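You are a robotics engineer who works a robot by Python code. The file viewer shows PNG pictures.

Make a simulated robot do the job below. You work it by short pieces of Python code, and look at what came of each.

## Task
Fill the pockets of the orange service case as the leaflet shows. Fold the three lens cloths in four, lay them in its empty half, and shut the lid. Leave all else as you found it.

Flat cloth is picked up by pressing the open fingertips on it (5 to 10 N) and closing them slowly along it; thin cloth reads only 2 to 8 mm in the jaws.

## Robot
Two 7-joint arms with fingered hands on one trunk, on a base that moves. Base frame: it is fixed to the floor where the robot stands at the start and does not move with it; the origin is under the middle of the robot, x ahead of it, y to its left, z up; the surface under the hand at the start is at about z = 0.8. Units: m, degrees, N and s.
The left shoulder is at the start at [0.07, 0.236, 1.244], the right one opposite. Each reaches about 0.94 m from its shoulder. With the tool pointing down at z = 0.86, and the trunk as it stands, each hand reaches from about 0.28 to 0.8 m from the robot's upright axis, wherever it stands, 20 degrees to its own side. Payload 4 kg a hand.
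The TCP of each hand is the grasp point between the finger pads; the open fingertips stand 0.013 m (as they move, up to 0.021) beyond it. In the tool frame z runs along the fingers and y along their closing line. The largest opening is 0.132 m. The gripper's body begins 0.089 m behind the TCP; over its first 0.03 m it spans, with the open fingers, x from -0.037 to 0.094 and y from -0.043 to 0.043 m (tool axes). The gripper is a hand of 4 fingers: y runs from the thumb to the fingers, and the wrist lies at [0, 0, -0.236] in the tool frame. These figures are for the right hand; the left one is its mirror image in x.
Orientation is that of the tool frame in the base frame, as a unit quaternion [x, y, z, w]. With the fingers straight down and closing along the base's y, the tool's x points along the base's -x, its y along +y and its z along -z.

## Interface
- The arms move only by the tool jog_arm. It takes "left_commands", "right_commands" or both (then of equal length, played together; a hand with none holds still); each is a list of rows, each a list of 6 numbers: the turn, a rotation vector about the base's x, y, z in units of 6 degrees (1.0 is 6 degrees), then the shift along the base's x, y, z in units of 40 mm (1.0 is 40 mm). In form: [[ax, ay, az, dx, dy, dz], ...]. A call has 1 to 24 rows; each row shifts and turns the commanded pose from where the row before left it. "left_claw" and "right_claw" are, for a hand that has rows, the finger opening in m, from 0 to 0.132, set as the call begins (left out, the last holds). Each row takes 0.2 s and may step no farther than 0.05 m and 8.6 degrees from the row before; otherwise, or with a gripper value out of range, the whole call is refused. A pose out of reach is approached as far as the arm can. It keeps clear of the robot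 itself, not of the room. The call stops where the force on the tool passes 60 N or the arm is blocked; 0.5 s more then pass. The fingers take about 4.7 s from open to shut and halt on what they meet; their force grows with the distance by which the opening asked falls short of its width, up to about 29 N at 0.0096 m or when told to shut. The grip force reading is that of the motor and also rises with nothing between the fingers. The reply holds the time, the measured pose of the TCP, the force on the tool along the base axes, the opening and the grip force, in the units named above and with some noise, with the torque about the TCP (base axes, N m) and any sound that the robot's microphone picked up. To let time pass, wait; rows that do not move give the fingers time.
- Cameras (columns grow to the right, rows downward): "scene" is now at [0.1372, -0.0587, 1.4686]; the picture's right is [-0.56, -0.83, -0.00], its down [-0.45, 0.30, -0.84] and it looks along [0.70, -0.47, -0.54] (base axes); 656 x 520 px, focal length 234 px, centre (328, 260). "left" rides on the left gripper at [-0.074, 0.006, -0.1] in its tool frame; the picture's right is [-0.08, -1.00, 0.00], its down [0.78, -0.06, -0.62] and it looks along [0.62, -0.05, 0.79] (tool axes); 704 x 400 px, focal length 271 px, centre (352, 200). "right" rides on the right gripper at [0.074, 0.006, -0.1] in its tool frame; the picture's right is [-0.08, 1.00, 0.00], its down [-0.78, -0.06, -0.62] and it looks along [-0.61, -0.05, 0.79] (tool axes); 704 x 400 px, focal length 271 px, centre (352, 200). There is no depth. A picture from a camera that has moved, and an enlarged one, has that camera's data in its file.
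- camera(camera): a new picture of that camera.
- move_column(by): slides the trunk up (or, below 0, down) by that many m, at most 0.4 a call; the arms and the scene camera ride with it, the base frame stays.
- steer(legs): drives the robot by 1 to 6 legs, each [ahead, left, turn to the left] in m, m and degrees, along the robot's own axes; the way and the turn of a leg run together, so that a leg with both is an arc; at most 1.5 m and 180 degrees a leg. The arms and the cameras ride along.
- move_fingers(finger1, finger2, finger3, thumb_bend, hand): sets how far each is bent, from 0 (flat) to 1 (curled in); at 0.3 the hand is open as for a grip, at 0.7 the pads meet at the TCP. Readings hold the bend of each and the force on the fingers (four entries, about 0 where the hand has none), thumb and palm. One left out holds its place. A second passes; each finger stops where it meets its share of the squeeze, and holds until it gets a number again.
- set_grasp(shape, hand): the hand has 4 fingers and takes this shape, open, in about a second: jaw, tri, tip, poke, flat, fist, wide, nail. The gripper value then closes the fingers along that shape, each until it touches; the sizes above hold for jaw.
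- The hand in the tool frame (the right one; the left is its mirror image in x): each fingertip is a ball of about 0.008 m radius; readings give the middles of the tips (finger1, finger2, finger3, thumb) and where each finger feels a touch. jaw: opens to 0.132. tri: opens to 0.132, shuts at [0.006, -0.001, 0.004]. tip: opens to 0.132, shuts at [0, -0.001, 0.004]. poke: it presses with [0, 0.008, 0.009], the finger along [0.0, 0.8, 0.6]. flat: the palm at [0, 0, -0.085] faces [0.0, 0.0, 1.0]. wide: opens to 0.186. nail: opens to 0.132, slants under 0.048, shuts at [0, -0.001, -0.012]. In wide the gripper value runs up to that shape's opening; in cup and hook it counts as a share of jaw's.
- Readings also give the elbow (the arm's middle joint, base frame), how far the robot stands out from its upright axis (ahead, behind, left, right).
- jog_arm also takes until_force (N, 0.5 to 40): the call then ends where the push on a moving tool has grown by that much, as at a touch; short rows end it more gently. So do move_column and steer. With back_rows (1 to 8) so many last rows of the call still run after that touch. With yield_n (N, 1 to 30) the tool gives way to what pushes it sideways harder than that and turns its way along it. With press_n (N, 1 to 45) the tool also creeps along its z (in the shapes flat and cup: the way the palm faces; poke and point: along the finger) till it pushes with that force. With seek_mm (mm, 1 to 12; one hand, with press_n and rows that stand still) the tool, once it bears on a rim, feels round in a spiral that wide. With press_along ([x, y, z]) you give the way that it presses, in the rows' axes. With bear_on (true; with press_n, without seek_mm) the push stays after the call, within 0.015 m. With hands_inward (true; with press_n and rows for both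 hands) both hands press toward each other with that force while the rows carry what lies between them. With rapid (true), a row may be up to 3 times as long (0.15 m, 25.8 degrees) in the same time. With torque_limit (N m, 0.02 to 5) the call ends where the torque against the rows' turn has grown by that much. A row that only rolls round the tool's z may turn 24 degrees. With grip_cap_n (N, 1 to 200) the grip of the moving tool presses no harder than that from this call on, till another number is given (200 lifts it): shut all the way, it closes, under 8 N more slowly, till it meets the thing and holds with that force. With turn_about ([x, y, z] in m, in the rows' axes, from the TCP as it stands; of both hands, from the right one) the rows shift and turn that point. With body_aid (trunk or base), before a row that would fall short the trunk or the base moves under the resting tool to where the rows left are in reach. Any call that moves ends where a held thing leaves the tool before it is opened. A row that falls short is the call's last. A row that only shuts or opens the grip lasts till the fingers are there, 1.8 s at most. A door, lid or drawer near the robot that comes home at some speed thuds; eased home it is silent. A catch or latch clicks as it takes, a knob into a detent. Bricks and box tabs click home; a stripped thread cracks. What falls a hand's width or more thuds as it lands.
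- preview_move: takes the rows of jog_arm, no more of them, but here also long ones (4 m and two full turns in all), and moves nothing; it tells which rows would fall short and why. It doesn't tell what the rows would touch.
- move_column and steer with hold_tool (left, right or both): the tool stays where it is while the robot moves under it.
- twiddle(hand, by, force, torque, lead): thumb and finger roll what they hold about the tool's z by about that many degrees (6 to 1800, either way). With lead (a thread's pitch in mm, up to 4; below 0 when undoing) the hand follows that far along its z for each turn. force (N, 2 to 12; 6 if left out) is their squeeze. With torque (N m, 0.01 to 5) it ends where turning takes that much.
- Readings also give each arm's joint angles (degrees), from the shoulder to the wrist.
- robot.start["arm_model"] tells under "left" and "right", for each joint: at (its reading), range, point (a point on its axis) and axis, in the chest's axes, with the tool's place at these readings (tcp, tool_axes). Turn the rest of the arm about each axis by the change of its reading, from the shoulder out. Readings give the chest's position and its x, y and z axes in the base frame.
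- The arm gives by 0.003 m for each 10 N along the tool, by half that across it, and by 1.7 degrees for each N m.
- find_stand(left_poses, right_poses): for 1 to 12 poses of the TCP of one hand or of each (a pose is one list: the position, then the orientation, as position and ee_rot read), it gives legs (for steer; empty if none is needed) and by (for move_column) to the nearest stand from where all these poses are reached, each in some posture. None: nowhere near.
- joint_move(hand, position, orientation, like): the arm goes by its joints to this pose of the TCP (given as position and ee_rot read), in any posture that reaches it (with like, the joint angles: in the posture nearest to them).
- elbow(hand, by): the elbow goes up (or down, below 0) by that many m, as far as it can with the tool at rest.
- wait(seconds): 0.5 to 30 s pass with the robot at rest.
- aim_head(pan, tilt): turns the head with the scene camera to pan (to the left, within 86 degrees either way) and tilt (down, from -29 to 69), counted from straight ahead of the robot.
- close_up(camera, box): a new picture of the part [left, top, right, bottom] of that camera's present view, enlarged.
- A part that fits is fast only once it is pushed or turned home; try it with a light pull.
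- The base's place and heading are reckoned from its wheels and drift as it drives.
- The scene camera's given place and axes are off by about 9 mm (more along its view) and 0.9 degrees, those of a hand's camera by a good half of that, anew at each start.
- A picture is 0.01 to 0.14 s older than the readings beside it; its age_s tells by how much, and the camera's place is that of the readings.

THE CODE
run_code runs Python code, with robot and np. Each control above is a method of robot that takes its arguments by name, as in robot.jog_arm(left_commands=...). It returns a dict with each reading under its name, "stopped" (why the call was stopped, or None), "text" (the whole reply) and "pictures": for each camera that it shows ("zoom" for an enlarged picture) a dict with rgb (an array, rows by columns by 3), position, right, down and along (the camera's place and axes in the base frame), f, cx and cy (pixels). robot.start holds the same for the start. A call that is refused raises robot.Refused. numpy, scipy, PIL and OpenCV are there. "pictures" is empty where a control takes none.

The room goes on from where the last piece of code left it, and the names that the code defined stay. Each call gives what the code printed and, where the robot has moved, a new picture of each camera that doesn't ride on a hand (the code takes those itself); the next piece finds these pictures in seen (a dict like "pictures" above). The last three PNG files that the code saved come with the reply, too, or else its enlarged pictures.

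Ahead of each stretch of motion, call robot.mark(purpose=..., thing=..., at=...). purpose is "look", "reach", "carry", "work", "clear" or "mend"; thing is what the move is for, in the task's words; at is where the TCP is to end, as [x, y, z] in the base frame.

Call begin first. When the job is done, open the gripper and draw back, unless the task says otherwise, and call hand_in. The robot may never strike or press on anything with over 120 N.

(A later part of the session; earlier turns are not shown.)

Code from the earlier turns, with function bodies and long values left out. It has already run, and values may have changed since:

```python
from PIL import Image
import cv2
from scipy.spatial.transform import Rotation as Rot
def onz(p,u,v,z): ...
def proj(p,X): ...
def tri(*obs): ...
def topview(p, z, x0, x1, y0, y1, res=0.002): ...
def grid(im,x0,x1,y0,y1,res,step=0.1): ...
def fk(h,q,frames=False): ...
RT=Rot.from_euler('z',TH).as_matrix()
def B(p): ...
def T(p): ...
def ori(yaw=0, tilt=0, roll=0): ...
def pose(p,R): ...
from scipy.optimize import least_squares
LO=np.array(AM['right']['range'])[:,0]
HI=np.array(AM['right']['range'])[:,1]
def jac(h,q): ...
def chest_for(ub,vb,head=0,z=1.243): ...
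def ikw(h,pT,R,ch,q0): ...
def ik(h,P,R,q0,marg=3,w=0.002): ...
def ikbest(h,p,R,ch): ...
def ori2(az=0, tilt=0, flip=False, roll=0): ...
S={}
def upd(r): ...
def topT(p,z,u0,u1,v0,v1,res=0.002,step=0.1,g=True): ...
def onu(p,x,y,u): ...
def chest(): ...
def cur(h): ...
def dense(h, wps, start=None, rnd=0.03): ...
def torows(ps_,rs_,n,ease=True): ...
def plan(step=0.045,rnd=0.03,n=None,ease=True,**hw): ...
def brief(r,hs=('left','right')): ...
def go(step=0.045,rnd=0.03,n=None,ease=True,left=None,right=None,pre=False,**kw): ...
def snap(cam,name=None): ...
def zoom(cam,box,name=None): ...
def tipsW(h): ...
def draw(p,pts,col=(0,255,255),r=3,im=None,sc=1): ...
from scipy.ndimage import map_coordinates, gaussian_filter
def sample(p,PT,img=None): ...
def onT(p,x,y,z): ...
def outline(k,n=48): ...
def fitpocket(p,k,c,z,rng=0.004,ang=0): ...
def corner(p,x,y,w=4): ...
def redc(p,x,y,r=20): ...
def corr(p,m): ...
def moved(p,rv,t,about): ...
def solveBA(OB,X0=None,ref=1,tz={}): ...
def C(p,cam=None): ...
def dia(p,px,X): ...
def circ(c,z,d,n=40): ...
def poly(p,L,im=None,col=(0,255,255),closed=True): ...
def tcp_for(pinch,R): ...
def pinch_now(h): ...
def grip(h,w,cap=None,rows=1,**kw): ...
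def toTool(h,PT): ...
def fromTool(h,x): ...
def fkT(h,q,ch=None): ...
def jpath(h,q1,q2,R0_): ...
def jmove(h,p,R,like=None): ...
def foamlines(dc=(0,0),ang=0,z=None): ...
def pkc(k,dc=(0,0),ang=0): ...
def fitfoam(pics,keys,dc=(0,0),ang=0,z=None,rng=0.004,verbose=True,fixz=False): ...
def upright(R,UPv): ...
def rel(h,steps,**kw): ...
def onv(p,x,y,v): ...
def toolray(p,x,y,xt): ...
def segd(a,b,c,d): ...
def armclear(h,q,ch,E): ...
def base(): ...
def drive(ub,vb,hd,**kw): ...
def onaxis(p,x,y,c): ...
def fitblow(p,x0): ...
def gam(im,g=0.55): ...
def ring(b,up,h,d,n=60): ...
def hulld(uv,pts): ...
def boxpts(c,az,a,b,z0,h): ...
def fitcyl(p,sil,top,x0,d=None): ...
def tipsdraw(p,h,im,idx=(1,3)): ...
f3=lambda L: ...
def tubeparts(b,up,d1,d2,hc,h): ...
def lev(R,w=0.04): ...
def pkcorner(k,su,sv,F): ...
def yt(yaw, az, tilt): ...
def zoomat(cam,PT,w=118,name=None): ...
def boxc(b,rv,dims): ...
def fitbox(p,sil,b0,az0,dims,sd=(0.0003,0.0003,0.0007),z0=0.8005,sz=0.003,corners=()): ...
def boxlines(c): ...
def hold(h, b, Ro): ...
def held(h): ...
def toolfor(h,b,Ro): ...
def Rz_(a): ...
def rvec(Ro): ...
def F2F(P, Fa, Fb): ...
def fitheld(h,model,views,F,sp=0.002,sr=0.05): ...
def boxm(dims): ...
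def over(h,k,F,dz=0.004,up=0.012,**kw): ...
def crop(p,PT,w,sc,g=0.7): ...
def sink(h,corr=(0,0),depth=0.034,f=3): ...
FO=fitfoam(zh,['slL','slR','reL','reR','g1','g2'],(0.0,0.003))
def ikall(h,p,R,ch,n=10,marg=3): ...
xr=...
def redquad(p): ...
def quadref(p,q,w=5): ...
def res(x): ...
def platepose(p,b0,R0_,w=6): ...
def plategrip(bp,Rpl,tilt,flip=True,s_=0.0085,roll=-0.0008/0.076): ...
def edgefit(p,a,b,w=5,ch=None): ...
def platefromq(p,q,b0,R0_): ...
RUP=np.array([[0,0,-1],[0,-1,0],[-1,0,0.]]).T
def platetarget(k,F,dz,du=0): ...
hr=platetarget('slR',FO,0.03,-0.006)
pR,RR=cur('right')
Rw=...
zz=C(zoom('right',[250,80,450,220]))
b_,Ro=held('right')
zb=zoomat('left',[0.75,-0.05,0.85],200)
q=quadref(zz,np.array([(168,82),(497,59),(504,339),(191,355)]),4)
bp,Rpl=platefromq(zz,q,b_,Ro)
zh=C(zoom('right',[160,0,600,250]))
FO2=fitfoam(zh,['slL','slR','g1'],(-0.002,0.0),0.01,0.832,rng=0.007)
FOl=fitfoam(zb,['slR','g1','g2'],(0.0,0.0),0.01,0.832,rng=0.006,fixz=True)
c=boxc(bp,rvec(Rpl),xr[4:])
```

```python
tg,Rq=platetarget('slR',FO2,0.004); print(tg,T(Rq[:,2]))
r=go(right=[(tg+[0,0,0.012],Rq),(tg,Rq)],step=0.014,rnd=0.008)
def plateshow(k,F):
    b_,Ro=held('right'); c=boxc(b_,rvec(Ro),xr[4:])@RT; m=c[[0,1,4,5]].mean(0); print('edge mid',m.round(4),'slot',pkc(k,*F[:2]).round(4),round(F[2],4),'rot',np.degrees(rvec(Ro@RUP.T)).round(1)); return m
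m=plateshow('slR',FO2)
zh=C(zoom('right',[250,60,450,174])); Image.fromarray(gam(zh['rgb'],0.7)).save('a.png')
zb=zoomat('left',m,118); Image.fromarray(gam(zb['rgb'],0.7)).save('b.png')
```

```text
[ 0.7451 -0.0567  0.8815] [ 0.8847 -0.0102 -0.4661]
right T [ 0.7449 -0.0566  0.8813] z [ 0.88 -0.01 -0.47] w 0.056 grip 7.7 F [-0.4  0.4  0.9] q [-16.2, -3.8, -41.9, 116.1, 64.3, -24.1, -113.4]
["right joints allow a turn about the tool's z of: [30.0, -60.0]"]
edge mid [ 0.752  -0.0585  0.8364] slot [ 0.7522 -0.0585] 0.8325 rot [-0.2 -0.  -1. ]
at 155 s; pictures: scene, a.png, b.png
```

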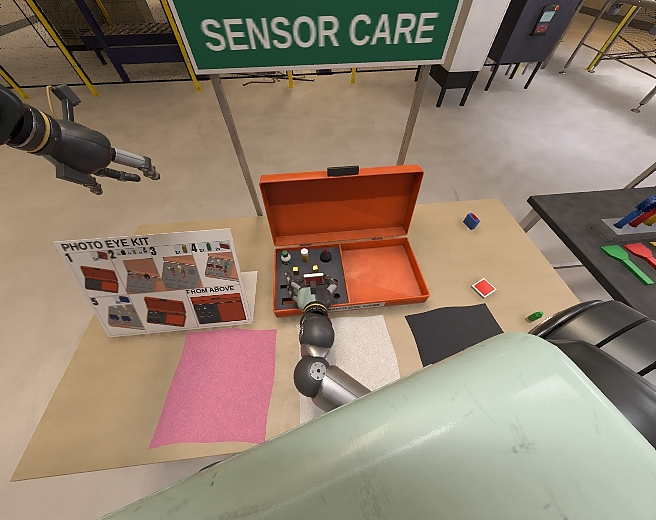

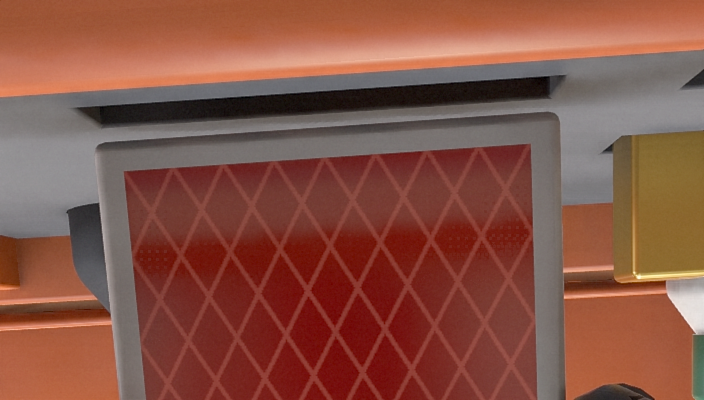

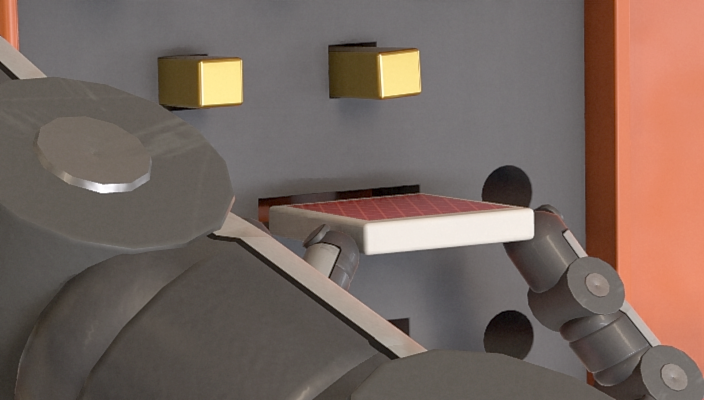

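```python
d=sink('right',(0.0004,-0.0005),depth=0.028,f=2); m=plateshow('slR',FO2); print(S['right_finger forces'],S['right_touch'])
zb=zoomat('left',m,118); Image.fromarray(gam(zb['rgb'],0.7)).save('b.png')
```

```text
right T [ 0.7453 -0.056   0.8619] z [ 0.88 -0.01 -0.47] w 0.0554 grip 7.9 F [-0.3 -0.   1.3] q [-16.3, -2.8, -41.4, 113.1, 62.4, -23.1, -109.1]
STOPPED stopped in row 8 (right hand): the force on the tool changed by as much as was asked; the commanded pose now lies on the row's line, as far along as the tool got
["right joints allow a turn about the tool's z of: [30.0, -70.0]", "stopped in row 8 (right hand): the force on the tool changed by as much as was asked; the commanded pose now lies on the row's line, as far along as the tool got"]
sank 0.0194 base z [ 0.7571 -0.0578  0.8426]
edge mid [ 0.7524 -0.0577  0.817 ] slot [ 0.7522 -0.0585] 0.8325 rot [ 0.   0.  -0.9]
[0.4, 6.8, 0.0, 0.0, 6.6, 0.0] [[0.0289, 0.0777, 0.0069], [0.0002, 0.0282, 0.0044], None, [-0.0013, -0.0312, 0.0049]]
at 157 s; pictures: scene, b.png
```

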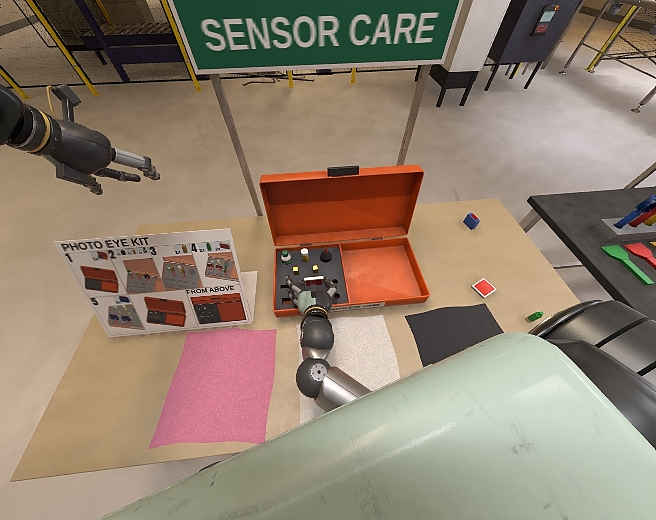

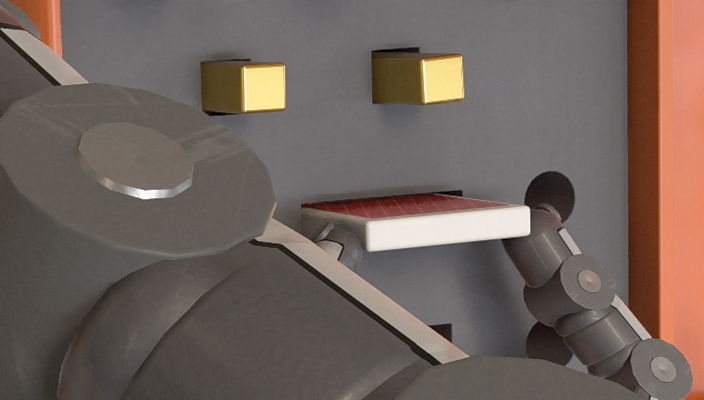

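```python
robot.mark(purpose='clear',thing='first reflector',at=list(B([0.735,-0.06,0.91])))
r=upd(robot.jog_arm(right_commands=[[0,0,0,0,0,0.04],[0]*6,[0]*6,[0]*6],right_claw=0.070)); brief(r,['right']); print(S['right_finger forces'])
zb=zoomat('left',m,150); Image.fromarray(gam(zb['rgb'],0.7)).save('b.png')
pR,RR=cur('right')
for azp in (200.5,20.5):
    dv=np.array([np.cos(np.radians(azp)),np.sin(np.radians(azp)),0]); g=np.array([0.694,-0.615,0.812])-dv*0.017
    for dz in (0,0.05): print(azp,dz,[q.round(0).astype(int).tolist() for q in ikall('right',g+[0,0,dz],ori2(azp,28,True),chest())[:3]])
Rk=ori2(200.5,28,True); g=np.array([0.710,-0.609,0.86])
Rw=[(pR+[-0.005,0,0.045],RR),([0.76,-0.25,0.93],yt(5,0,40)),([0.76,-0.48,0.90],yt(15,-20,5)),(tcp_for(g,Rk),Rk)]
go(right=Rw,pre=True)
```

```text
right T [ 0.746  -0.0559  0.8635] z [ 0.88 -0.01 -0.47] w 0.0763 grip 0.0 F [-0.3  0.4  0.9] q [-16.2, -2.9, -41.4, 113.2, 62.6, -23.2, -109.6]
["right joints allow a turn about the tool's z of: [30.0, -70.0]"]
[0.0, 0.0, 0.0, 0.0, 0.0, 0.0]
200.5 0 [[88, 63, -137, 63, -74, 19, -6], [82, 65, -125, 61, -79, 13, -10], [81, 65, -124, 60, -80, 13, -10]]
200.5 0.05 [[100, 66, -141, 69, -80, 17, -7], [101, 65, -144, 69, -79, 18, -6], [98, 66, -139, 68, -81, 16, -7]]
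20.5 0 [[115, 128, -132, 96, -48, 0, 142], [80, 114, -127, 99, -18, 8, 159], [-40, 111, -56, 98, 36, 4, -169]]
20.5 0.05 [[110, 129, -122, 101, -54, 0, 146], [77, 119, -115, 104, -27, 9, 159], [-28, 117, -67, 103, 35, 7, -169]]
17 rows; right hand would fall short: row 6, 7, 8, 9, 10, 11, 12, 13, 14, 15, 16, 17 (row 6: the arm would meet the robot's body; short by 0.033 m and 4.0 degrees; another posture of the arm reaches the last pose; with body_aid the robot looks for a place from which the rows are in reach)
right fingertips at the last pose, as now bent (base frame): [[0.444, -0.715, 0.883], [0.458, -0.772, 0.859], [0.485, -0.714, 0.862], [0.459, -0.863, 0.86]]
at 159 s; pictures: scene, b.png
```

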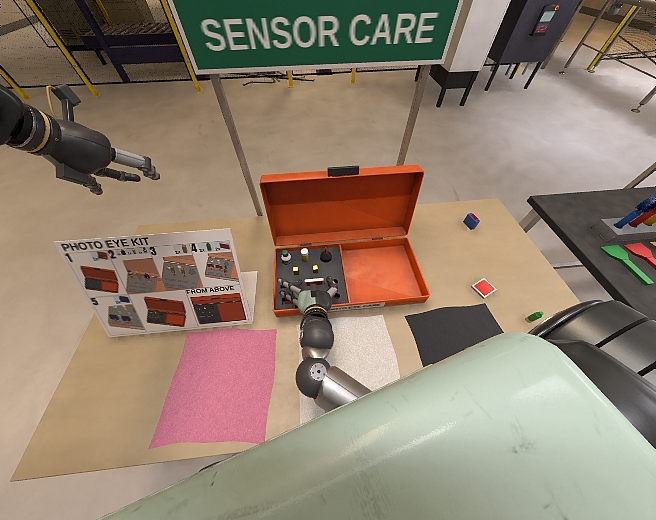

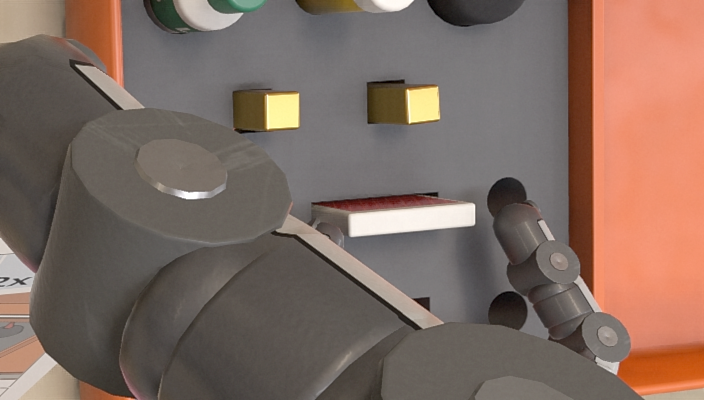

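```python
HP=np.array([[0,0,0.013],[0.023,0.111,-0.01],[-0.023,0.111,-0.01],[0,-0.075,-0.045],[0.094,0,-0.1],[-0.045,0,-0.1],[0,0,-0.236]])
def jsweep(h,q1,q2):
    for t in np.linspace(0,1,11):
        P,R,pts=fkT(h,q1+(q2-q1)*t); H=P+(HP*[1 if h=='right' else -1,1,1])@(RT.T@R).T
        print(round(t,1),P.round(2),'z',T(R[:,2]).round(2),'hand zmin',H[:,2].min().round(2),'umax',H[:,0].max().round(2),'elbow',pts[3].round(2))
qn=np.array(S['right_joint angles'])
up_=pR+[-0.005,0,0.09]
go(right=[(up_,RR)],pre=True)
q1,e,a_=ikw('right',up_,RR,chest(),qn)
for pt,Rr,sd in [(tcp_for([0.71,-0.609,0.90],Rk),Rk,[100,66,-141,69,-80,17,-7]),([0.72,-0.45,0.95],yt(10,-10,10),[110,80,-135,120,-60,-10,10])]:
    q2,e,a_=ikw('right',pt,Rr,chest(),sd); print(q1.round(0),q2.round(0),e); jsweep('right',q1,q2)
```

```text
3 rows; every row is in reach
right fingertips at the last pose, as now bent (base frame): [[0.693, -0.206, 0.937], [0.695, -0.268, 0.951], [0.713, -0.212, 0.978], [0.663, -0.353, 0.951]]
[ -15.  -10.  -43.  126.   71.  -26. -131.] [ 106.   67. -144.   71.  -81.   17.   -7.] 0.02344293171037087
0.0 [ 0.74 -0.06  0.95] z [ 0.88 -0.01 -0.47] hand zmin 0.92 umax 0.75 elbow [ 0.29 -0.22  0.96]
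0.1 [0.76 0.08 1.05] z [ 0.94  0.32 -0.11] hand zmin 0.97 umax 0.77 elbow [ 0.36 -0.25  0.94]
0.2 [0.71 0.19 1.1 ] z [0.75 0.65 0.14] hand zmin 0.99 umax 0.72 elbow [ 0.44 -0.27  0.95]
0.3 [0.64 0.26 1.07] z [0.43 0.89 0.15] hand zmin 0.96 umax 0.68 elbow [ 0.51 -0.3   0.97]
0.4 [0.59 0.27 0.96] z [ 0.12  0.99 -0.07] hand zmin 0.89 umax 0.66 elbow [ 0.58 -0.33  1.01]
0.5 [0.61 0.19 0.84] z [-0.06  0.91 -0.4 ] hand zmin 0.78 umax 0.68 elbow [ 0.63 -0.36  1.06]
0.6 [0.68 0.06 0.75] z [-0.1   0.69 -0.72] hand zmin 0.72 umax 0.75 elbow [ 0.66 -0.39  1.12]
0.7 [ 0.75 -0.13  0.71] z [-0.09  0.38 -0.92] hand zmin 0.7 umax 0.83 elbow [ 0.67 -0.43  1.18]
0.8 [ 0.8  -0.32  0.74] z [-0.12  0.07 -0.99] hand zmin 0.73 umax 0.88 elbow [ 0.66 -0.47  1.24]
0.9 [ 0.79 -0.49  0.81] z [-0.23 -0.12 -0.96] hand zmin 0.8 umax 0.85 elbow [ 0.64 -0.51  1.28]
1.0 [ 0.72 -0.61  0.88] z [-0.41 -0.16 -0.9 ] hand zmin 0.87 umax 0.82 elbow [ 0.6  -0.55  1.31]
[ -15.  -10.  -43.  126.   71.  -26. -131.] [ 107.   97. -111.  125.  -81.  -12.   32.] 4.6398753909503143e-05
0.0 [ 0.74 -0.06  0.95] z [ 0.88 -0.01 -0.47] hand zmin 0.92 umax 0.75 elbow [ 0.29 -0.22  0.96]
0.1 [0.78 0.03 1.07] z [ 0.95  0.29 -0.09] hand zmin 0.99 umax 0.79 elbow [ 0.37 -0.26  0.94]
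0.2 [0.75 0.12 1.15] z [0.79 0.58 0.17] hand zmin 1.04 umax 0.76 elbow [ 0.45 -0.31  0.95]
0.3 [0.7  0.17 1.16] z [0.53 0.82 0.21] hand zmin 1.05 umax 0.73 elbow [ 0.53 -0.35  0.99]
0.4 [0.66 0.18 1.12] z [0.29 0.96 0.06] hand zmin 1.02 umax 0.72 elbow [ 0.59 -0.39  1.04]
0.5 [0.66 0.15 1.04] z [ 0.17  0.96 -0.23] hand zmin 0.98 umax 0.73 elbow [ 0.62 -0.44  1.11]
0.6 [0.7  0.06 0.98] z [ 0.17  0.84 -0.52] hand zmin 0.94 umax 0.77 elbow [ 0.63 -0.49  1.17]
0.7 [ 0.75 -0.07  0.94] z [ 0.24  0.62 -0.75] hand zmin 0.92 umax 0.82 elbow [ 0.61 -0.53  1.23]
0.8 [ 0.78 -0.21  0.93] z [ 0.29  0.36 -0.89] hand zmin 0.92 umax 0.83 elbow [ 0.57 -0.57  1.27]
0.9 [ 0.77 -0.35  0.94] z [ 0.27  0.12 -0.95] hand zmin 0.93 umax 0.8 elbow [ 0.51 -0.6   1.29]
1.0 [ 0.72 -0.45  0.95] z [ 0.17 -0.03 -0.98] hand zmin 0.94 umax 0.75 elbow [ 0.45 -0.62  1.28]
at 159 s; pictures: scene
```

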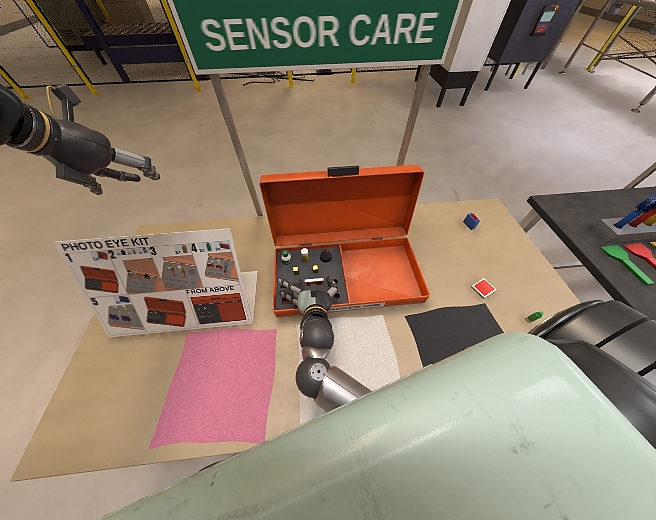

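```python
def selfmotion(h,p,R,q0,sgn,steps=60,ch=None):
    ch=ch or chest(); q=np.array(q0,float); prev=None; out=[]
    for i in range(steps):
        J=jac(h,q)[2]; n=np.linalg.svd(J)[2][-1]
        if prev is None:
            e0=fkT(h,q,ch)[2][3][2]; e1=fkT(h,q+n,ch)[2][3][2]; n=n*np.sign(e1-e0)*sgn
        elif n@prev<0: n=-n
        prev=n; q=q+n*8
        c,Rc=ch; Pc=Rc.T@(B(p)-c); Rcc=Rc.T@R
        for k in range(4):
            P,Rr,J=jac(h,q); q=q+np.degrees(np.linalg.pinv(J)@np.r_[Pc-P,Rot.from_matrix(Rcc@Rr.T).as_rotvec()])
        out.append(q.copy())
    return np.array(out)
for p_ in (pR+[-0.005,0,0.045],):
    o=selfmotion('right',p_,RR,ikw('right',p_,RR,chest(),qn)[0],1,48)
    for q in o[::3]: print(q.round(0),fkT('right',q)[2][3].round(2),'' if ((q>LO)&(q<HI)).all() else 'LIMIT')
Rk2=ori2(20.5,28,True); g2=np.array([0.678,-0.621,0.86])
for Rw in ([(pR+[-0.005,0,0.05],RR),([0.755,-0.11,0.94],yt(15,3,58)),([0.78,-0.28,0.96],yt(75,5,48)),([0.78,-0.46,0.93],yt(135,0,35)),(tcp_for(g2,Rk2),Rk2)],
           [(pR+[-0.005,0,0.05],RR),([0.80,-0.15,0.95],yt(5,0,50)),([0.83,-0.35,0.93],yt(10,-10,30)),([0.79,-0.52,0.89],yt(15,-20,3)),(tcp_for(g,Rk),Rk)]):
    go(right=Rw,pre=True,step=0.049)
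```

```text
[ -19.   -9.  -39.  121.   62.  -24. -121.] [ 0.27 -0.24  0.96] 
[ -27.  -21.  -30.  122.   47.  -19. -126.] [ 0.22 -0.18  1.  ] 
[ -34.  -35.  -22.  123.   31.  -16. -132.] [ 0.19 -0.12  1.04] LIMIT
[ -41.  -49.  -15.  123.   15.  -14. -138.] [ 0.18 -0.06  1.1 ] LIMIT
[ -46.  -63.   -8.  123.   -1.  -13. -145.] [ 0.2  -0.01  1.16] LIMIT
[ -49.  -78.   -0.  123.  -16.  -14. -151.] [0.25 0.03 1.22] LIMIT
[ -41.  -87.   14.  123.  -26.  -15. -155.] [0.28 0.05 1.25] LIMIT
[ -25.  -88.   32.  123.  -28.  -15. -156.] [0.29 0.05 1.25] LIMIT
[  -8.  -89.   49.  123.  -29.  -15. -156.] [0.3  0.05 1.26] LIMIT
[   8.  -89.   66.  123.  -29.  -15. -156.] [0.3  0.05 1.26] LIMIT
[  25.  -89.   83.  123.  -29.  -15. -156.] [0.3  0.06 1.26] LIMIT
[  42.  -89.  100.  123.  -30.  -16. -157.] [0.3  0.06 1.26] LIMIT
[  59.  -89.  117.  123.  -30.  -16. -157.] [0.3  0.06 1.26] LIMIT
[  76.  -89.  134.  123.  -30.  -16. -157.] [0.3  0.06 1.26] LIMIT
[  92.  -88.  152.  123.  -31.  -16. -157.] [0.31 0.06 1.26] LIMIT
[ 108.  -86.  169.  122.  -33.  -16. -158.] [0.32 0.06 1.27] LIMIT
27 rows; right hand would fall short: row 23, 24 (row 23: joint 1, 7 at its end (1 is at the shoulder); short by 0.017 m and 5.0 degrees; another posture of the arm reaches the last pose; with body_aid the robot looks for a place from which the rows are in reach)
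right fingertips at the last pose, as now bent (base frame): [[0.45, -0.888, 0.889], [0.454, -0.827, 0.872], [0.412, -0.876, 0.867], [0.477, -0.74, 0.883]]
17 rows; right hand would fall short: row 5, 6, 7, 8, 9, 10, 11, 12, 13, 14, 15, 16, 17 (row 5: the arm would meet the robot's body; short by 0.034 m and 4.0 degrees; another posture of the arm reaches the last pose; with body_aid the robot looks for a place from which the rows are in reach)
right fingertips at the last pose, as now bent (base frame): [[0.444, -0.715, 0.883], [0.457, -0.772, 0.859], [0.485, -0.714, 0.862], [0.458, -0.863, 0.86]]
at 159 s; pictures: scene
```

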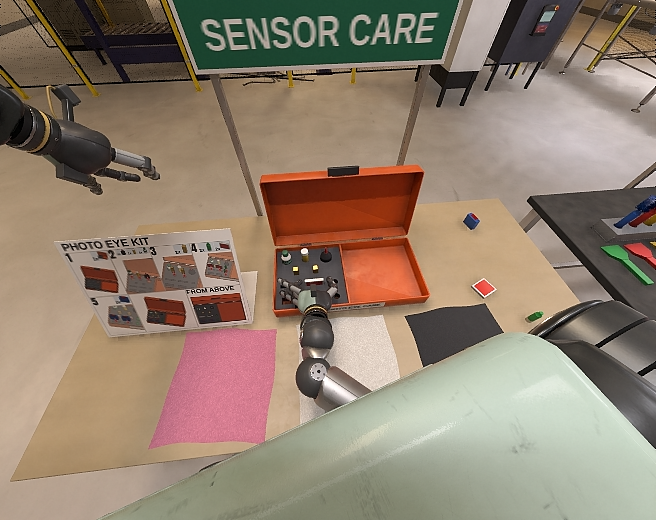

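```python
p_=pR+[-0.005,0,0.07]; q1=ikw('right',p_,RR,chest(),qn)[0]
o=selfmotion('right',p_,RR,q1,-1,48)
for q in o[::3]: print(q.round(0),fkT('right',q)[2][3].round(2),'' if ((q>LO)&(q<HI)).all() else 'LIMIT')
def sweepcost(h,q1,q2):
    H=[]
    for t in np.linspace(0,1,13):
        P,R,pts=fkT(h,q1+(q2-q1)*t); H.append(P+(HP*[1 if h=='right' else -1,1,1])@(RT.T@R).T)
    H=np.array(H); return H[:,:,2].min(),H[:,:,0].max(),H[:,:,1].max(),np.linalg.norm(np.diff(H[:,0],axis=0),axis=1).sum()
res_=[]
for pt in ([0.76,-0.25,0.98],[0.78,-0.40,0.98],[0.74,-0.55,0.98],[0.72,-0.6,0.92]):
    for yw in (0,20,60,120,200):
        for az,tl in ((0,50),(0,30),(20,28)):
            for q2 in ikall('right',pt,yt(yw,az,tl),chest()):
                if q2[0]>30:
                    c=sweepcost('right',q1,q2); res_.append((pt,yw,az,tl,q2.round(0),np.round(c,2)))
res_=[x for x in res_ if x[5][0]>0.88 and x[5][1]<0.88 and x[5][2]<0.12]; res_.sort(key=lambda x:x[5][3]-abs(x[0][1]))
for x in res_[:12]: print(x)
```

```text
[ -12.   -5.  -46.  123.   74.  -28. -124.] [ 0.31 -0.25  0.95] 
[  -2.    4.  -57.  122.   89.  -33. -121.] [ 0.38 -0.28  0.94] LIMIT
[  10.   10.  -69.  120.  104.  -39. -120.] [ 0.45 -0.3   0.95] LIMIT
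[  22.   13.  -81.  118.  119.  -45. -121.] [ 0.51 -0.3   0.97] LIMIT
[  34.   13.  -93.  116.  135.  -50. -125.] [ 0.57 -0.28  1.  ] LIMIT
[  44.   11. -103.  115.  152.  -55. -132.] [ 0.61 -0.26  1.04] LIMIT
[  53.    7. -110.  114.  170.  -57. -142.] [ 0.64 -0.23  1.07] LIMIT
[  61.    4. -116.  114.  188.  -57. -153.] [ 0.66 -0.2   1.11] LIMIT
[  70.   -0. -123.  115.  206.  -55. -164.] [ 0.67 -0.17  1.16] LIMIT
[  79.   -6. -130.  116.  224.  -51. -172.] [ 0.68 -0.14  1.21] LIMIT
[  88.  -14. -138.  118.  242.  -45. -176.] [ 0.66 -0.1   1.26] LIMIT
[  97.  -24. -146.  120.  258.  -38. -177.] [ 0.63 -0.05  1.3 ] LIMIT
[ 105.  -37. -154.  122.  274.  -32. -175.] [ 0.57 -0.    1.33] LIMIT
[ 113.  -50. -160.  124.  290.  -26. -172.] [0.5  0.04 1.35] LIMIT
[ 121.  -64. -164.  125.  306.  -22. -167.] [0.42 0.06 1.34] LIMIT
[ 132.  -78. -163.  126.  320.  -18. -162.] [0.35 0.06 1.31] LIMIT
([0.74, -0.55, 0.98], 20, 0, 50, array([  63.,  126., -107.,  129.,    1.,  -16.,  -20.]), array([0.9 , 0.84, 0.11, 0.75]))
([0.74, -0.55, 0.98], 0, 0, 50, array([  65.,  126., -107.,  129.,    0.,  -16.,   -0.]), array([0.9 , 0.84, 0.11, 0.76]))
at 159 s; pictures: none, as the robot has not moved
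```

```python
p_=np.array([0.745,-0.12,0.955]); R_=yt(8,2,62)
go(right=[(pR+[-0.005,0,0.05],RR),(p_,R_)],pre=True)
q1=ikw('right',p_,R_,chest(),qn)[0]; print(q1.round(0))
res_=[]
for pt in ([0.76,-0.5,0.96],[0.74,-0.58,0.96],[0.74,-0.6,1.0],[0.78,-0.58,0.93]):
    for yw in (20,):
        for az,tl in ((0,50),(0,35),(-20,35),(-20,20),(-30,10)):
            for q2 in ikall('right',pt,yt(yw,az,tl),chest()):
                c=sweepcost('right',q1,q2); res_.append((pt,yw,az,tl,q2.round(0),np.round(c,2)))
res_=[x for x in res_ if x[5][0]>0.87 and x[5][1]<0.89 and x[5][2]<0.10 and x[4][0]>30]; res_.sort(key=lambda x:x[5][3]-abs(x[0][1]))
for x in res_[:14]: print(x)
```

```text
3 rows; every row is in reach
right fingertips at the last pose, as now bent (base frame): [[0.665, -0.268, 0.93], [0.674, -0.328, 0.948], [0.687, -0.269, 0.971], [0.649, -0.415, 0.957]]
[ -18.    1.  -38.  135.   66.  -35. -132.]
([0.74, -0.6, 1.0], 20, 0, 50, array([  59.,  129., -102.,  123.,    1.,   -6.,  -17.]), array([0.91, 0.85, 0.06, 0.77]))
([0.74, -0.58, 0.96], 20, 0, 50, array([  60.,  124., -109.,  123.,    7.,  -11.,  -21.]), array([0.88, 0.84, 0.07, 0.76]))
([0.76, -0.5, 0.96], 20, 0, 50, array([  63.,  118., -108.,  131.,    4.,  -26.,  -20.]), array([0.9 , 0.82, 0.08, 0.71]))
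([0.76, -0.5, 0.96], 20, 0, 50, array([  68.,  119., -111.,  131.,    2.,  -26.,  -20.]), array([0.9 , 0.83, 0.09, 0.73]))
([0.74, -0.6, 1.0], 20, 0, 35, array([ 57., 125., -85., 120., -27.,  -3.,  -7.]), array([0.9 , 0.86, 0.07, 0.83]))
([0.74, -0.58, 0.96], 20, 0, 50, array([  72.,  126., -113.,  123.,   -1.,  -11.,  -24.]), array([0.9 , 0.85, 0.08, 0.81]))
([0.74, -0.58, 0.96], 20, 0, 35, array([ 60., 121., -92., 121., -23.,  -9.,  -9.]), array([0.89, 0.85, 0.08, 0.83]))
([0.74, -0.58, 0.96], 20, 0, 50, array([  82.,  129., -116.,  123.,   -8.,  -11.,  -26.]), array([0.91, 0.86, 0.09, 0.85]))
([0.74, -0.6, 1.0], 20, 0, 50, array([  81.,  132., -107.,  123.,  -16.,   -7.,  -24.]), array([0.92, 0.88, 0.09, 0.87]))
([0.74, -0.6, 1.0], 20, -20, 35, array([ 62., 122., -83., 125., -40., -20.,  -4.]), array([0.9 , 0.86, 0.09, 0.87]))
([0.74, -0.6, 1.0], 20, 0, 50, array([  85.,  133., -108.,  123.,  -19.,   -7.,  -25.]), array([0.92, 0.88, 0.09, 0.88]))
([0.74, -0.6, 1.0], 20, 0, 50, array([  89.,  134., -108.,  123.,  -23.,   -8.,  -26.]), array([0.92, 0.88, 0.09, 0.9 ]))
at 159 s; pictures: scene
```

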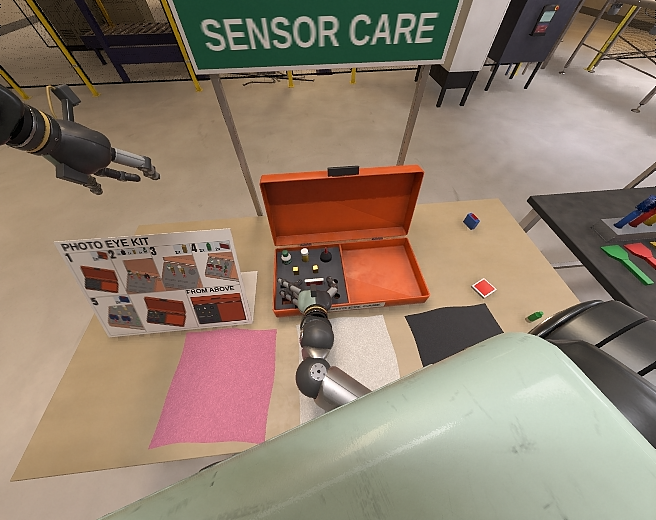

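```python
robot.mark(purpose='reach',thing='second reflector',at=list(B([0.71,-0.609,0.812])))
r=go(right=[(pR+[-0.005,0,0.05],RR),(p_,R_)],right_claw=0.072)
r=jmove('right',[0.74,-0.6,1.0],yt(20,0,50),[63,129,-104,123,-1,-6,-19])
g=np.array([0.710,-0.609,0.855]); Rk=ori2(200.5,28,True)
Rw=[([0.74,-0.605,0.885],yt(20,200,5)),(tcp_for(g,Rk),Rk)]
go(right=Rw,pre=True)
```

```text
right T [ 0.7445 -0.1217  0.9544] z [ 0.88  0.03 -0.47] w 0.0716 grip 0.1 F [-0.1  0.4  1.1] q [-18.4, 1.3, -38.6, 135.4, 67.3, -34.7, -132.3]
["right joints allow a turn about the tool's z of: [130.0, -40.0]"]
right T [ 0.7402 -0.5995  1.0004] z [ 0.77  0.   -0.64] w 0.0716 grip 0.0 F [-0.2  0.2  0.9] q [61.9, 129.9, -102.3, 124.0, -1.6, -6.8, -18.1]
11 rows; every row is in reach
right fingertips at the last pose, as now bent (base frame): [[0.444, -0.716, 0.877], [0.458, -0.772, 0.854], [0.485, -0.713, 0.858], [0.459, -0.861, 0.855]]
at 166 s; pictures: scene
```

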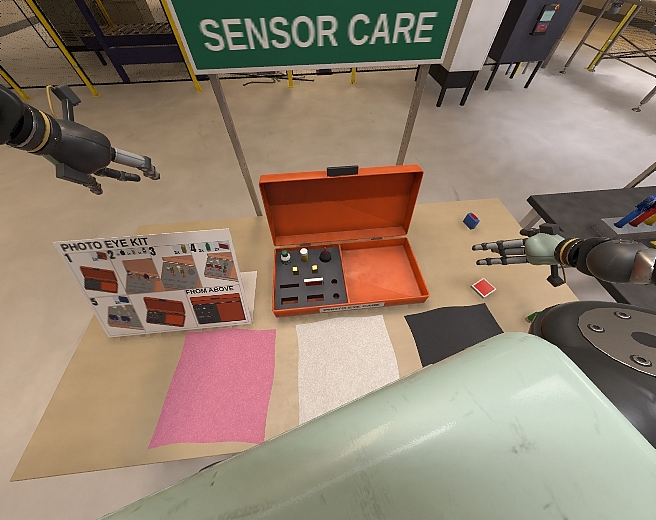

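```python
r=go(right=Rw)
zz=C(zoom('right',[250,85,450,225],'a.png'))
```

```text
right T [ 0.7122 -0.6081  0.858 ] z [-0.44 -0.16 -0.88] w 0.0716 grip 0.0 F [-0.3  0.2 -0.4] q [95.3, 68.3, -132.3, 68.8, -83.6, 12.5, -7.7]
["right joints allow a turn about the tool's z of: [180.0, -160.0]"]
at 170 s; pictures: scene, a.png
```

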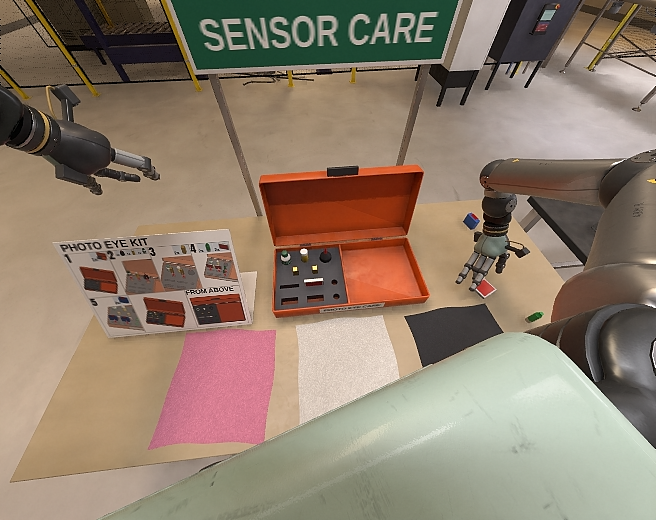

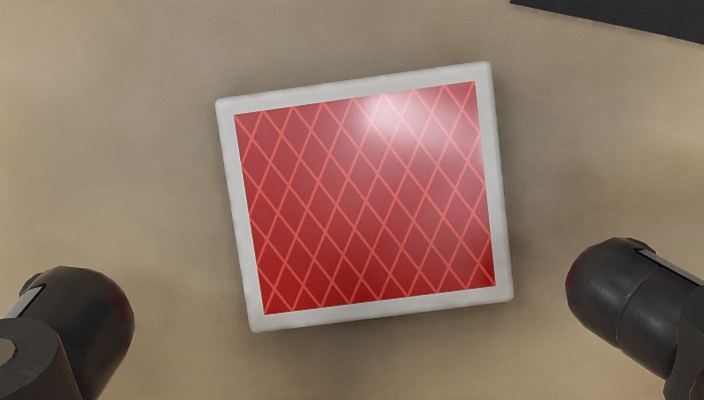

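```python
q=quadref(zz,np.array([(234,114),(475,81),(496,286),(264,314)]),4)
bp,Rpl=platefromq(zz,q,[0.694,-0.615,0.80],Rz_(202))
n_=Rpl[:,2].copy(); n_[:2]*=0.7; n_/=np.linalg.norm(n_); xx=Rpl[:,0]-n_*(Rpl[:,0]@n_); xx/=np.linalg.norm(xx); Rpl=np.c_[xx,np.cross(n_,xx),n_]
g,Rk=plategrip(bp,Rpl,28,roll=-0.0009/0.076)
tg=tcp_for(g+[0,0,0.005],Rk)
r=go(right=[(tg+[0,0,0.012],Rk),(tg,Rk)],step=0.014,rnd=0.008)
zz=C(zoom('right',[250,80,450,220])); Image.fromarray(tipsdraw(zz,'right',poly(zz,boxlines(boxc(bp,rvec(Rpl),xr[4:]))))).save('a.png')
r=upd(robot.jog_arm(right_commands=[[0]*6]*6,press_n=5,press_along=[0,0,-1])); brief(r,['right']); print(S['right_finger forces'],S['right_touch'],(tipsW('right')@RT).round(4),g)
```

```text
plate [ 0.6949 -0.6126  0.8011] normal [0.0108 0.0021 0.9999] x [-0.911 -0.412  0.011] res 0.14
right T [ 0.7114 -0.6028  0.8177] z [-0.44 -0.19 -0.88] w 0.0716 grip 0.1 F [-0.   0.1 -0.5] q [87.9, 64.3, -132.1, 65.8, -78.0, 13.9, -8.6]
["right joints allow a turn about the tool's z of: [180.0, -160.0]"]
right T [ 0.7116 -0.603   0.8134] z [-0.45 -0.19 -0.88] w 0.0713 grip 0.1 F [-0.6  0.3  4.5] q [87.0, 63.8, -132.0, 65.2, -77.3, 13.9, -8.3]
["right joints allow a turn about the tool's z of: [180.0, -160.0]"]
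[0.0, 0.6, 0.1, 0.1, 4.4, 0.0] [None, [-0.0049, 0.0454, 0.0144], None, [-0.0063, -0.051, 0.0131]] [[ 0.657  -0.5187  0.8327]
 [ 0.6915 -0.5651  0.8088]
 [ 0.6943 -0.5002  0.8124]
 [ 0.7286 -0.6456  0.8094]] [ 0.7106 -0.6056  0.809 ]
at 173 s; pictures: scene, a.png
```

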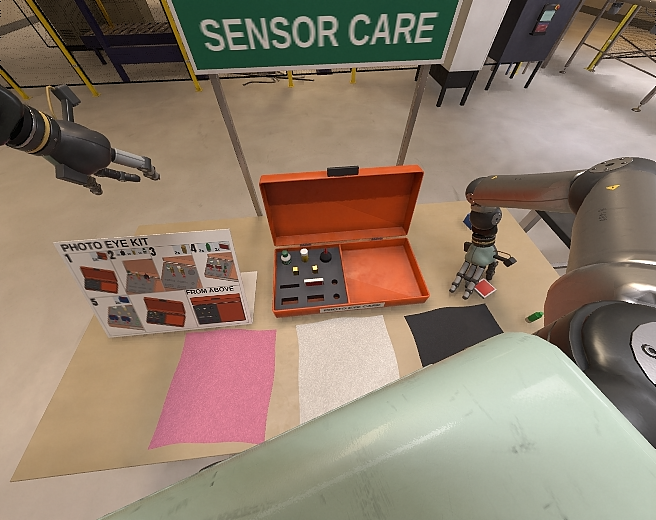

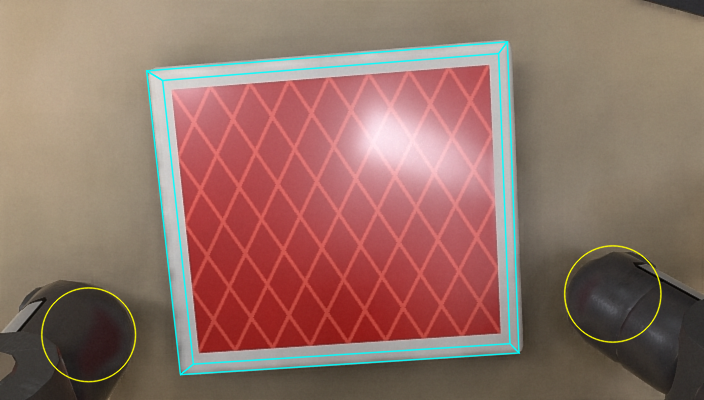

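```python
ax=cur('right')[1][:,0]
r=upd(robot.jog_arm(right_commands=[list(map(float,ax*0.6/6))+[0,0,0]]+[[0]*6]*2,press_n=5,press_along=[0,0,-1])); print(S['right_finger forces'])
r=grip('right',0.048,cap=8); print(S['right_touch'])
robot.mark(purpose='carry',thing='second reflector',at=list(B([0.75,0.02,0.866])))
r=rel('right',[[0,0,0.004],[0,0,0.008],[0,0,0.008]]); print(S['right_finger forces'],S['right_touch'],S['right_fingertips'])
zz=C(zoom('right',[250,80,450,220],'b.png'))
```

```text
[0.0, 3.9, 0.1, 0.1, 2.4, 0.0]
right T [ 0.7122 -0.6033  0.8132] z [-0.44 -0.2  -0.88] w 0.056 grip 7.9 F [ 0.5 -1.   5.8] q [87.2, 64.1, -131.9, 66.0, -77.2, 13.0, -8.0]
["right joints allow a turn about the tool's z of: [180.0, -160.0]"]
[0.1, 7.5, 0.9, 0.1, 9.3, 0.0] [[0.0236, 0.0924, -0.0034], [-0.0003, 0.0325, 0.0041], [-0.023, 0.0946, -0.0054], [-0.0001, -0.039, 0.0033]]
[None, [-0.0013, 0.0282, 0.0064], [-0.0265, 0.0936, 0.0017], [-0.0022, -0.0364, 0.0073]]
right T [ 0.7113 -0.603   0.8308] z [-0.44 -0.19 -0.88] w 0.0545 grip 8.3 F [-0.2  0.2 -0.7] q [90.3, 66.1, -131.4, 68.3, -79.9, 11.8, -8.5]
["right joints allow a turn about the tool's z of: [180.0, -160.0]"]
[0.0, 7.4, 0.0, 0.0, 7.2, 0.0] [None, [0.0003, 0.0294, 0.0062], None, [-0.0007, -0.0312, 0.0053]] [[0.0233, 0.0852, 0.0012], [0.0003, 0.0332, 0.0049], [-0.0223, 0.0794, 0.0025], [0.0002, -0.0379, 0.0042]]
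at 176 s; pictures: scene, b.png
```

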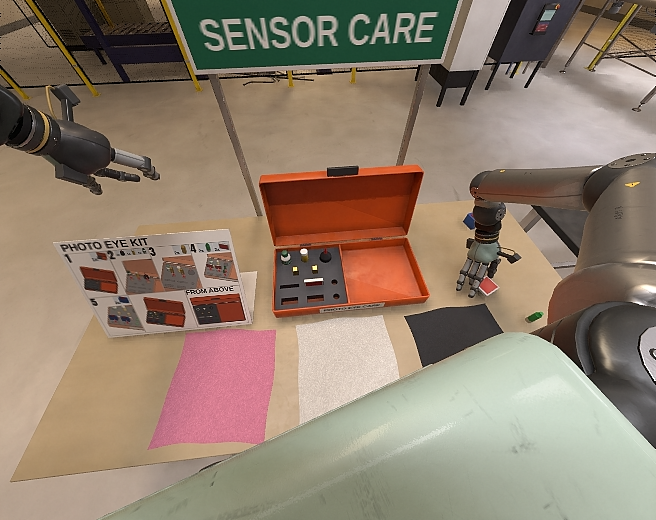

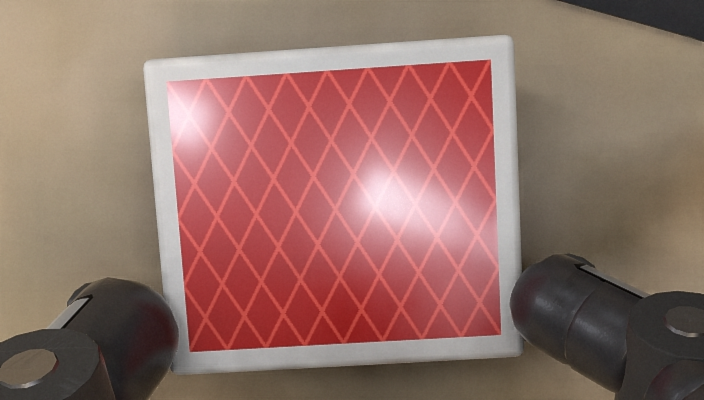

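```python
q=quadref(zz,np.array([(167,81),(491,60),(501,335),(190,351)]),4)
bp,Rpl=platefromq(zz,q,bp+[0,0,0.017],Rpl); print((Rpl.T@(tipsW('right')@RT-bp).T).T); hold('right',bp,Rpl)
hr=platetarget('slL',(FO2[0],0,FO2[2]),0.032,-0.004); print(hr[0],T(hr[1][:,2]))
pR,RR=cur('right')
Rw=[(pR+[0.005,0,0.03],yt(24,204,22)),([0.76,-0.57,0.90],yt(20,-60,5)),([0.82,-0.42,0.93],yt(12,0,20)),([0.80,-0.2,0.945],yt(5,15,33)),([0.765,-0.02,0.94],yt(2,5,50)),hr]
go(right=Rw,pre=True)
```

```text
plate [ 0.6948 -0.6129  0.8175] normal [-0.0435 -0.006   0.999 ] x [-0.912 -0.408 -0.042] res 0.39
[[ 0.0012 -0.087   0.0249]
 [-0.0168 -0.0354  0.0091]
 [-0.0373 -0.0818  0.0003]
 [-0.0175  0.0357  0.0084]]
[0.7412 0.0228 0.9098] [ 0.858   0.0131 -0.5134]
20 rows; right hand would fall short: row 19, 20 (row 19: joint 2, 5 at its end (1 is at the shoulder); short by 0.01 m and 2.0 degrees; another posture of the arm reaches the last pose; with body_aid the robot looks for a place from which the rows are in reach)
right fingertips at the last pose, as now bent (base frame): [[0.722, -0.149, 0.889], [0.719, -0.202, 0.907], [0.744, -0.162, 0.928], [0.695, -0.27, 0.908]]
at 176 s; pictures: scene
```

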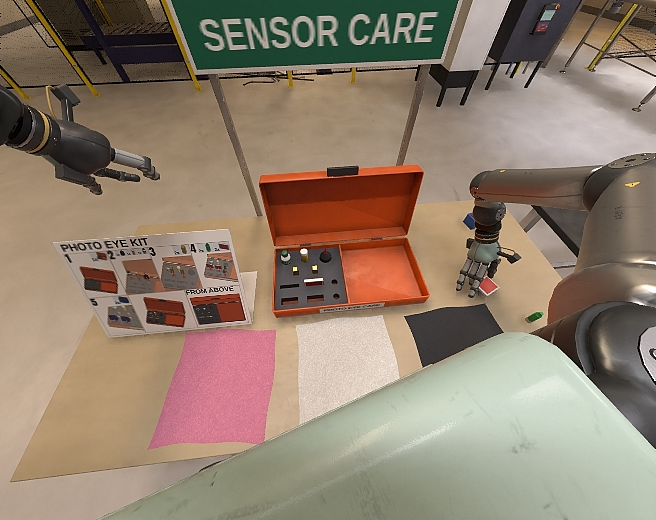

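```python
fin=platetarget('slL',(FO2[0],0,FO2[2]),-0.012); fin=(fin[0],ori(0,62))
opts={'early':[(pR+[0.005,0,0.03],yt(24,204,22)),([0.77,-0.58,0.90],yt(20,-30,10)),([0.85,-0.47,0.94],yt(12,0,50)),([0.84,-0.25,0.95],yt(5,5,60)),([0.78,-0.05,0.94],yt(2,2,60)),hr],
'early2':[(pR+[0.005,0,0.03],yt(24,204,22)),([0.77,-0.58,0.90],yt(20,-30,10)),([0.82,-0.45,0.93],yt(20,20,45)),([0.80,-0.2,0.94],yt(20,25,58)),([0.76,-0.02,0.93],yt(8,10,60)),hr],
'mid':[(pR+[0.005,0,0.03],yt(24,204,22)),([0.76,-0.57,0.90],yt(20,-60,5)),([0.82,-0.42,0.93],yt(12,0,30)),([0.80,-0.2,0.93],yt(5,0,52)),([0.765,-0.04,0.925],yt(2,0,60)),hr]}
for k,Rw in opts.items():
    print(k); go(right=Rw+[fin],pre=True,step=0.049)
```

```text
early
23 rows; every row is in reach
right fingertips at the last pose, as now bent (base frame): [[0.728, -0.151, 0.845], [0.724, -0.204, 0.863], [0.748, -0.164, 0.884], [0.698, -0.271, 0.864]]
early2
22 rows; every row is in reach
right fingertips at the last pose, as now bent (base frame): [[0.728, -0.151, 0.845], [0.724, -0.204, 0.864], [0.748, -0.163, 0.885], [0.698, -0.271, 0.864]]
mid
19 rows; right hand would fall short: row 13, 14, 15, 18, 19 (row 13: joint 3, 5 at its end (1 is at the shoulder); short by 0.012 m and 1.0 degrees; another posture of the arm reaches the last pose; with body_aid the robot looks for a place from which the rows are in reach)
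right fingertips at the last pose, as now bent (base frame): [[0.728, -0.151, 0.845], [0.724, -0.204, 0.864], [0.748, -0.164, 0.885], [0.698, -0.271, 0.864]]
at 176 s; pictures: scene
```

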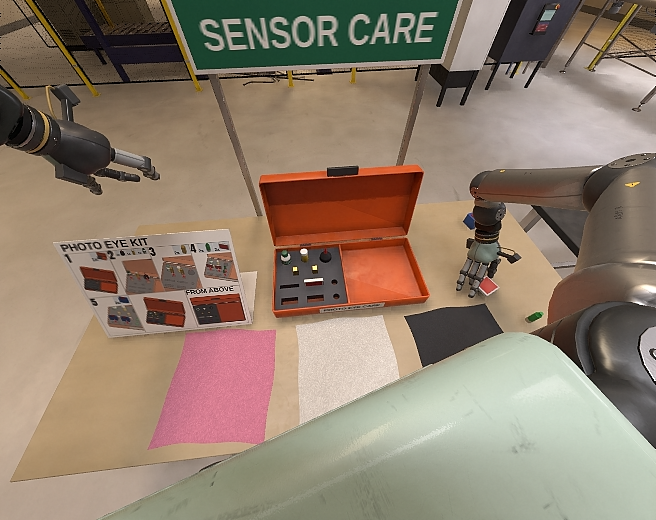

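```python
r=go(right=opts['early2']); print(S['right_finger forces'],S['right_touch'],T(S['right_elbow']))
zz=C(zoom('right',[250,80,450,220])); b_,Ro=held('right')
q=quadref(zz,np.array([(167,80),(493,58),(501,335),(190,351)]),5)
bp,Rpl=platefromq(zz,q,b_,Ro); hold('right',bp,Rpl)
zh=C(zoom('right',[20,0,460,250]))
FO2=fitfoam(zh,['slL','g1'],FO2[0],0,FO2[2],rng=0.007)
Image.fromarray(gam(poly(zh,foamlines(*FO2)),0.7)).save('a.png')
zb=zoomat('left',[0.75,0.0,0.85],200); Image.fromarray(gam(zb['rgb'],0.7)).save('b.png')
zs=zoomat('scene',[0.75,0.0,0.85],110,'c.png')
m=plateshow('slL',FO2)
```

```text
right T [0.744  0.0166 0.9131] z [ 0.86  0.03 -0.52] w 0.0545 grip 8.6 F [-0.4  0.5  0.6] q [-1.3, -6.6, -54.8, 110.6, 83.3, -32.5, -120.4]
["right hand out of reach, approached as far as the arm can: row 22 (row 22: the arm would meet the robot's body; short by 0.007 m and 1.0 degrees)", "right joints allow a turn about the tool's z of: [0.0, -50.0]"]
[0.0, 7.4, 0.0, 0.1, 7.2, 0.1] [None, [-0.0002, 0.0287, 0.0057], None, [0.0, -0.031, 0.0051]] [ 0.3647 -0.2214  0.9481]
plate [0.7555 0.0148 0.8928] normal [-0.9988 -0.0219  0.0427] x [-0.043 -0.004 -0.999] res 0.23
foam dc [-0.0032 -0.0033] ang -0.69 z 0.8324 [('slL', [0.0, -0.0], [-0.0, 0.3]), ('g1', [-0.0, 0.0], [-0.3])]
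edge mid [0.7497 0.0146 0.8674] slot [0.7533 0.0216] 0.8324 rot [-0.2  2.4  1.3]
at 182 s; pictures: scene, a.png, b.png, c.png
```

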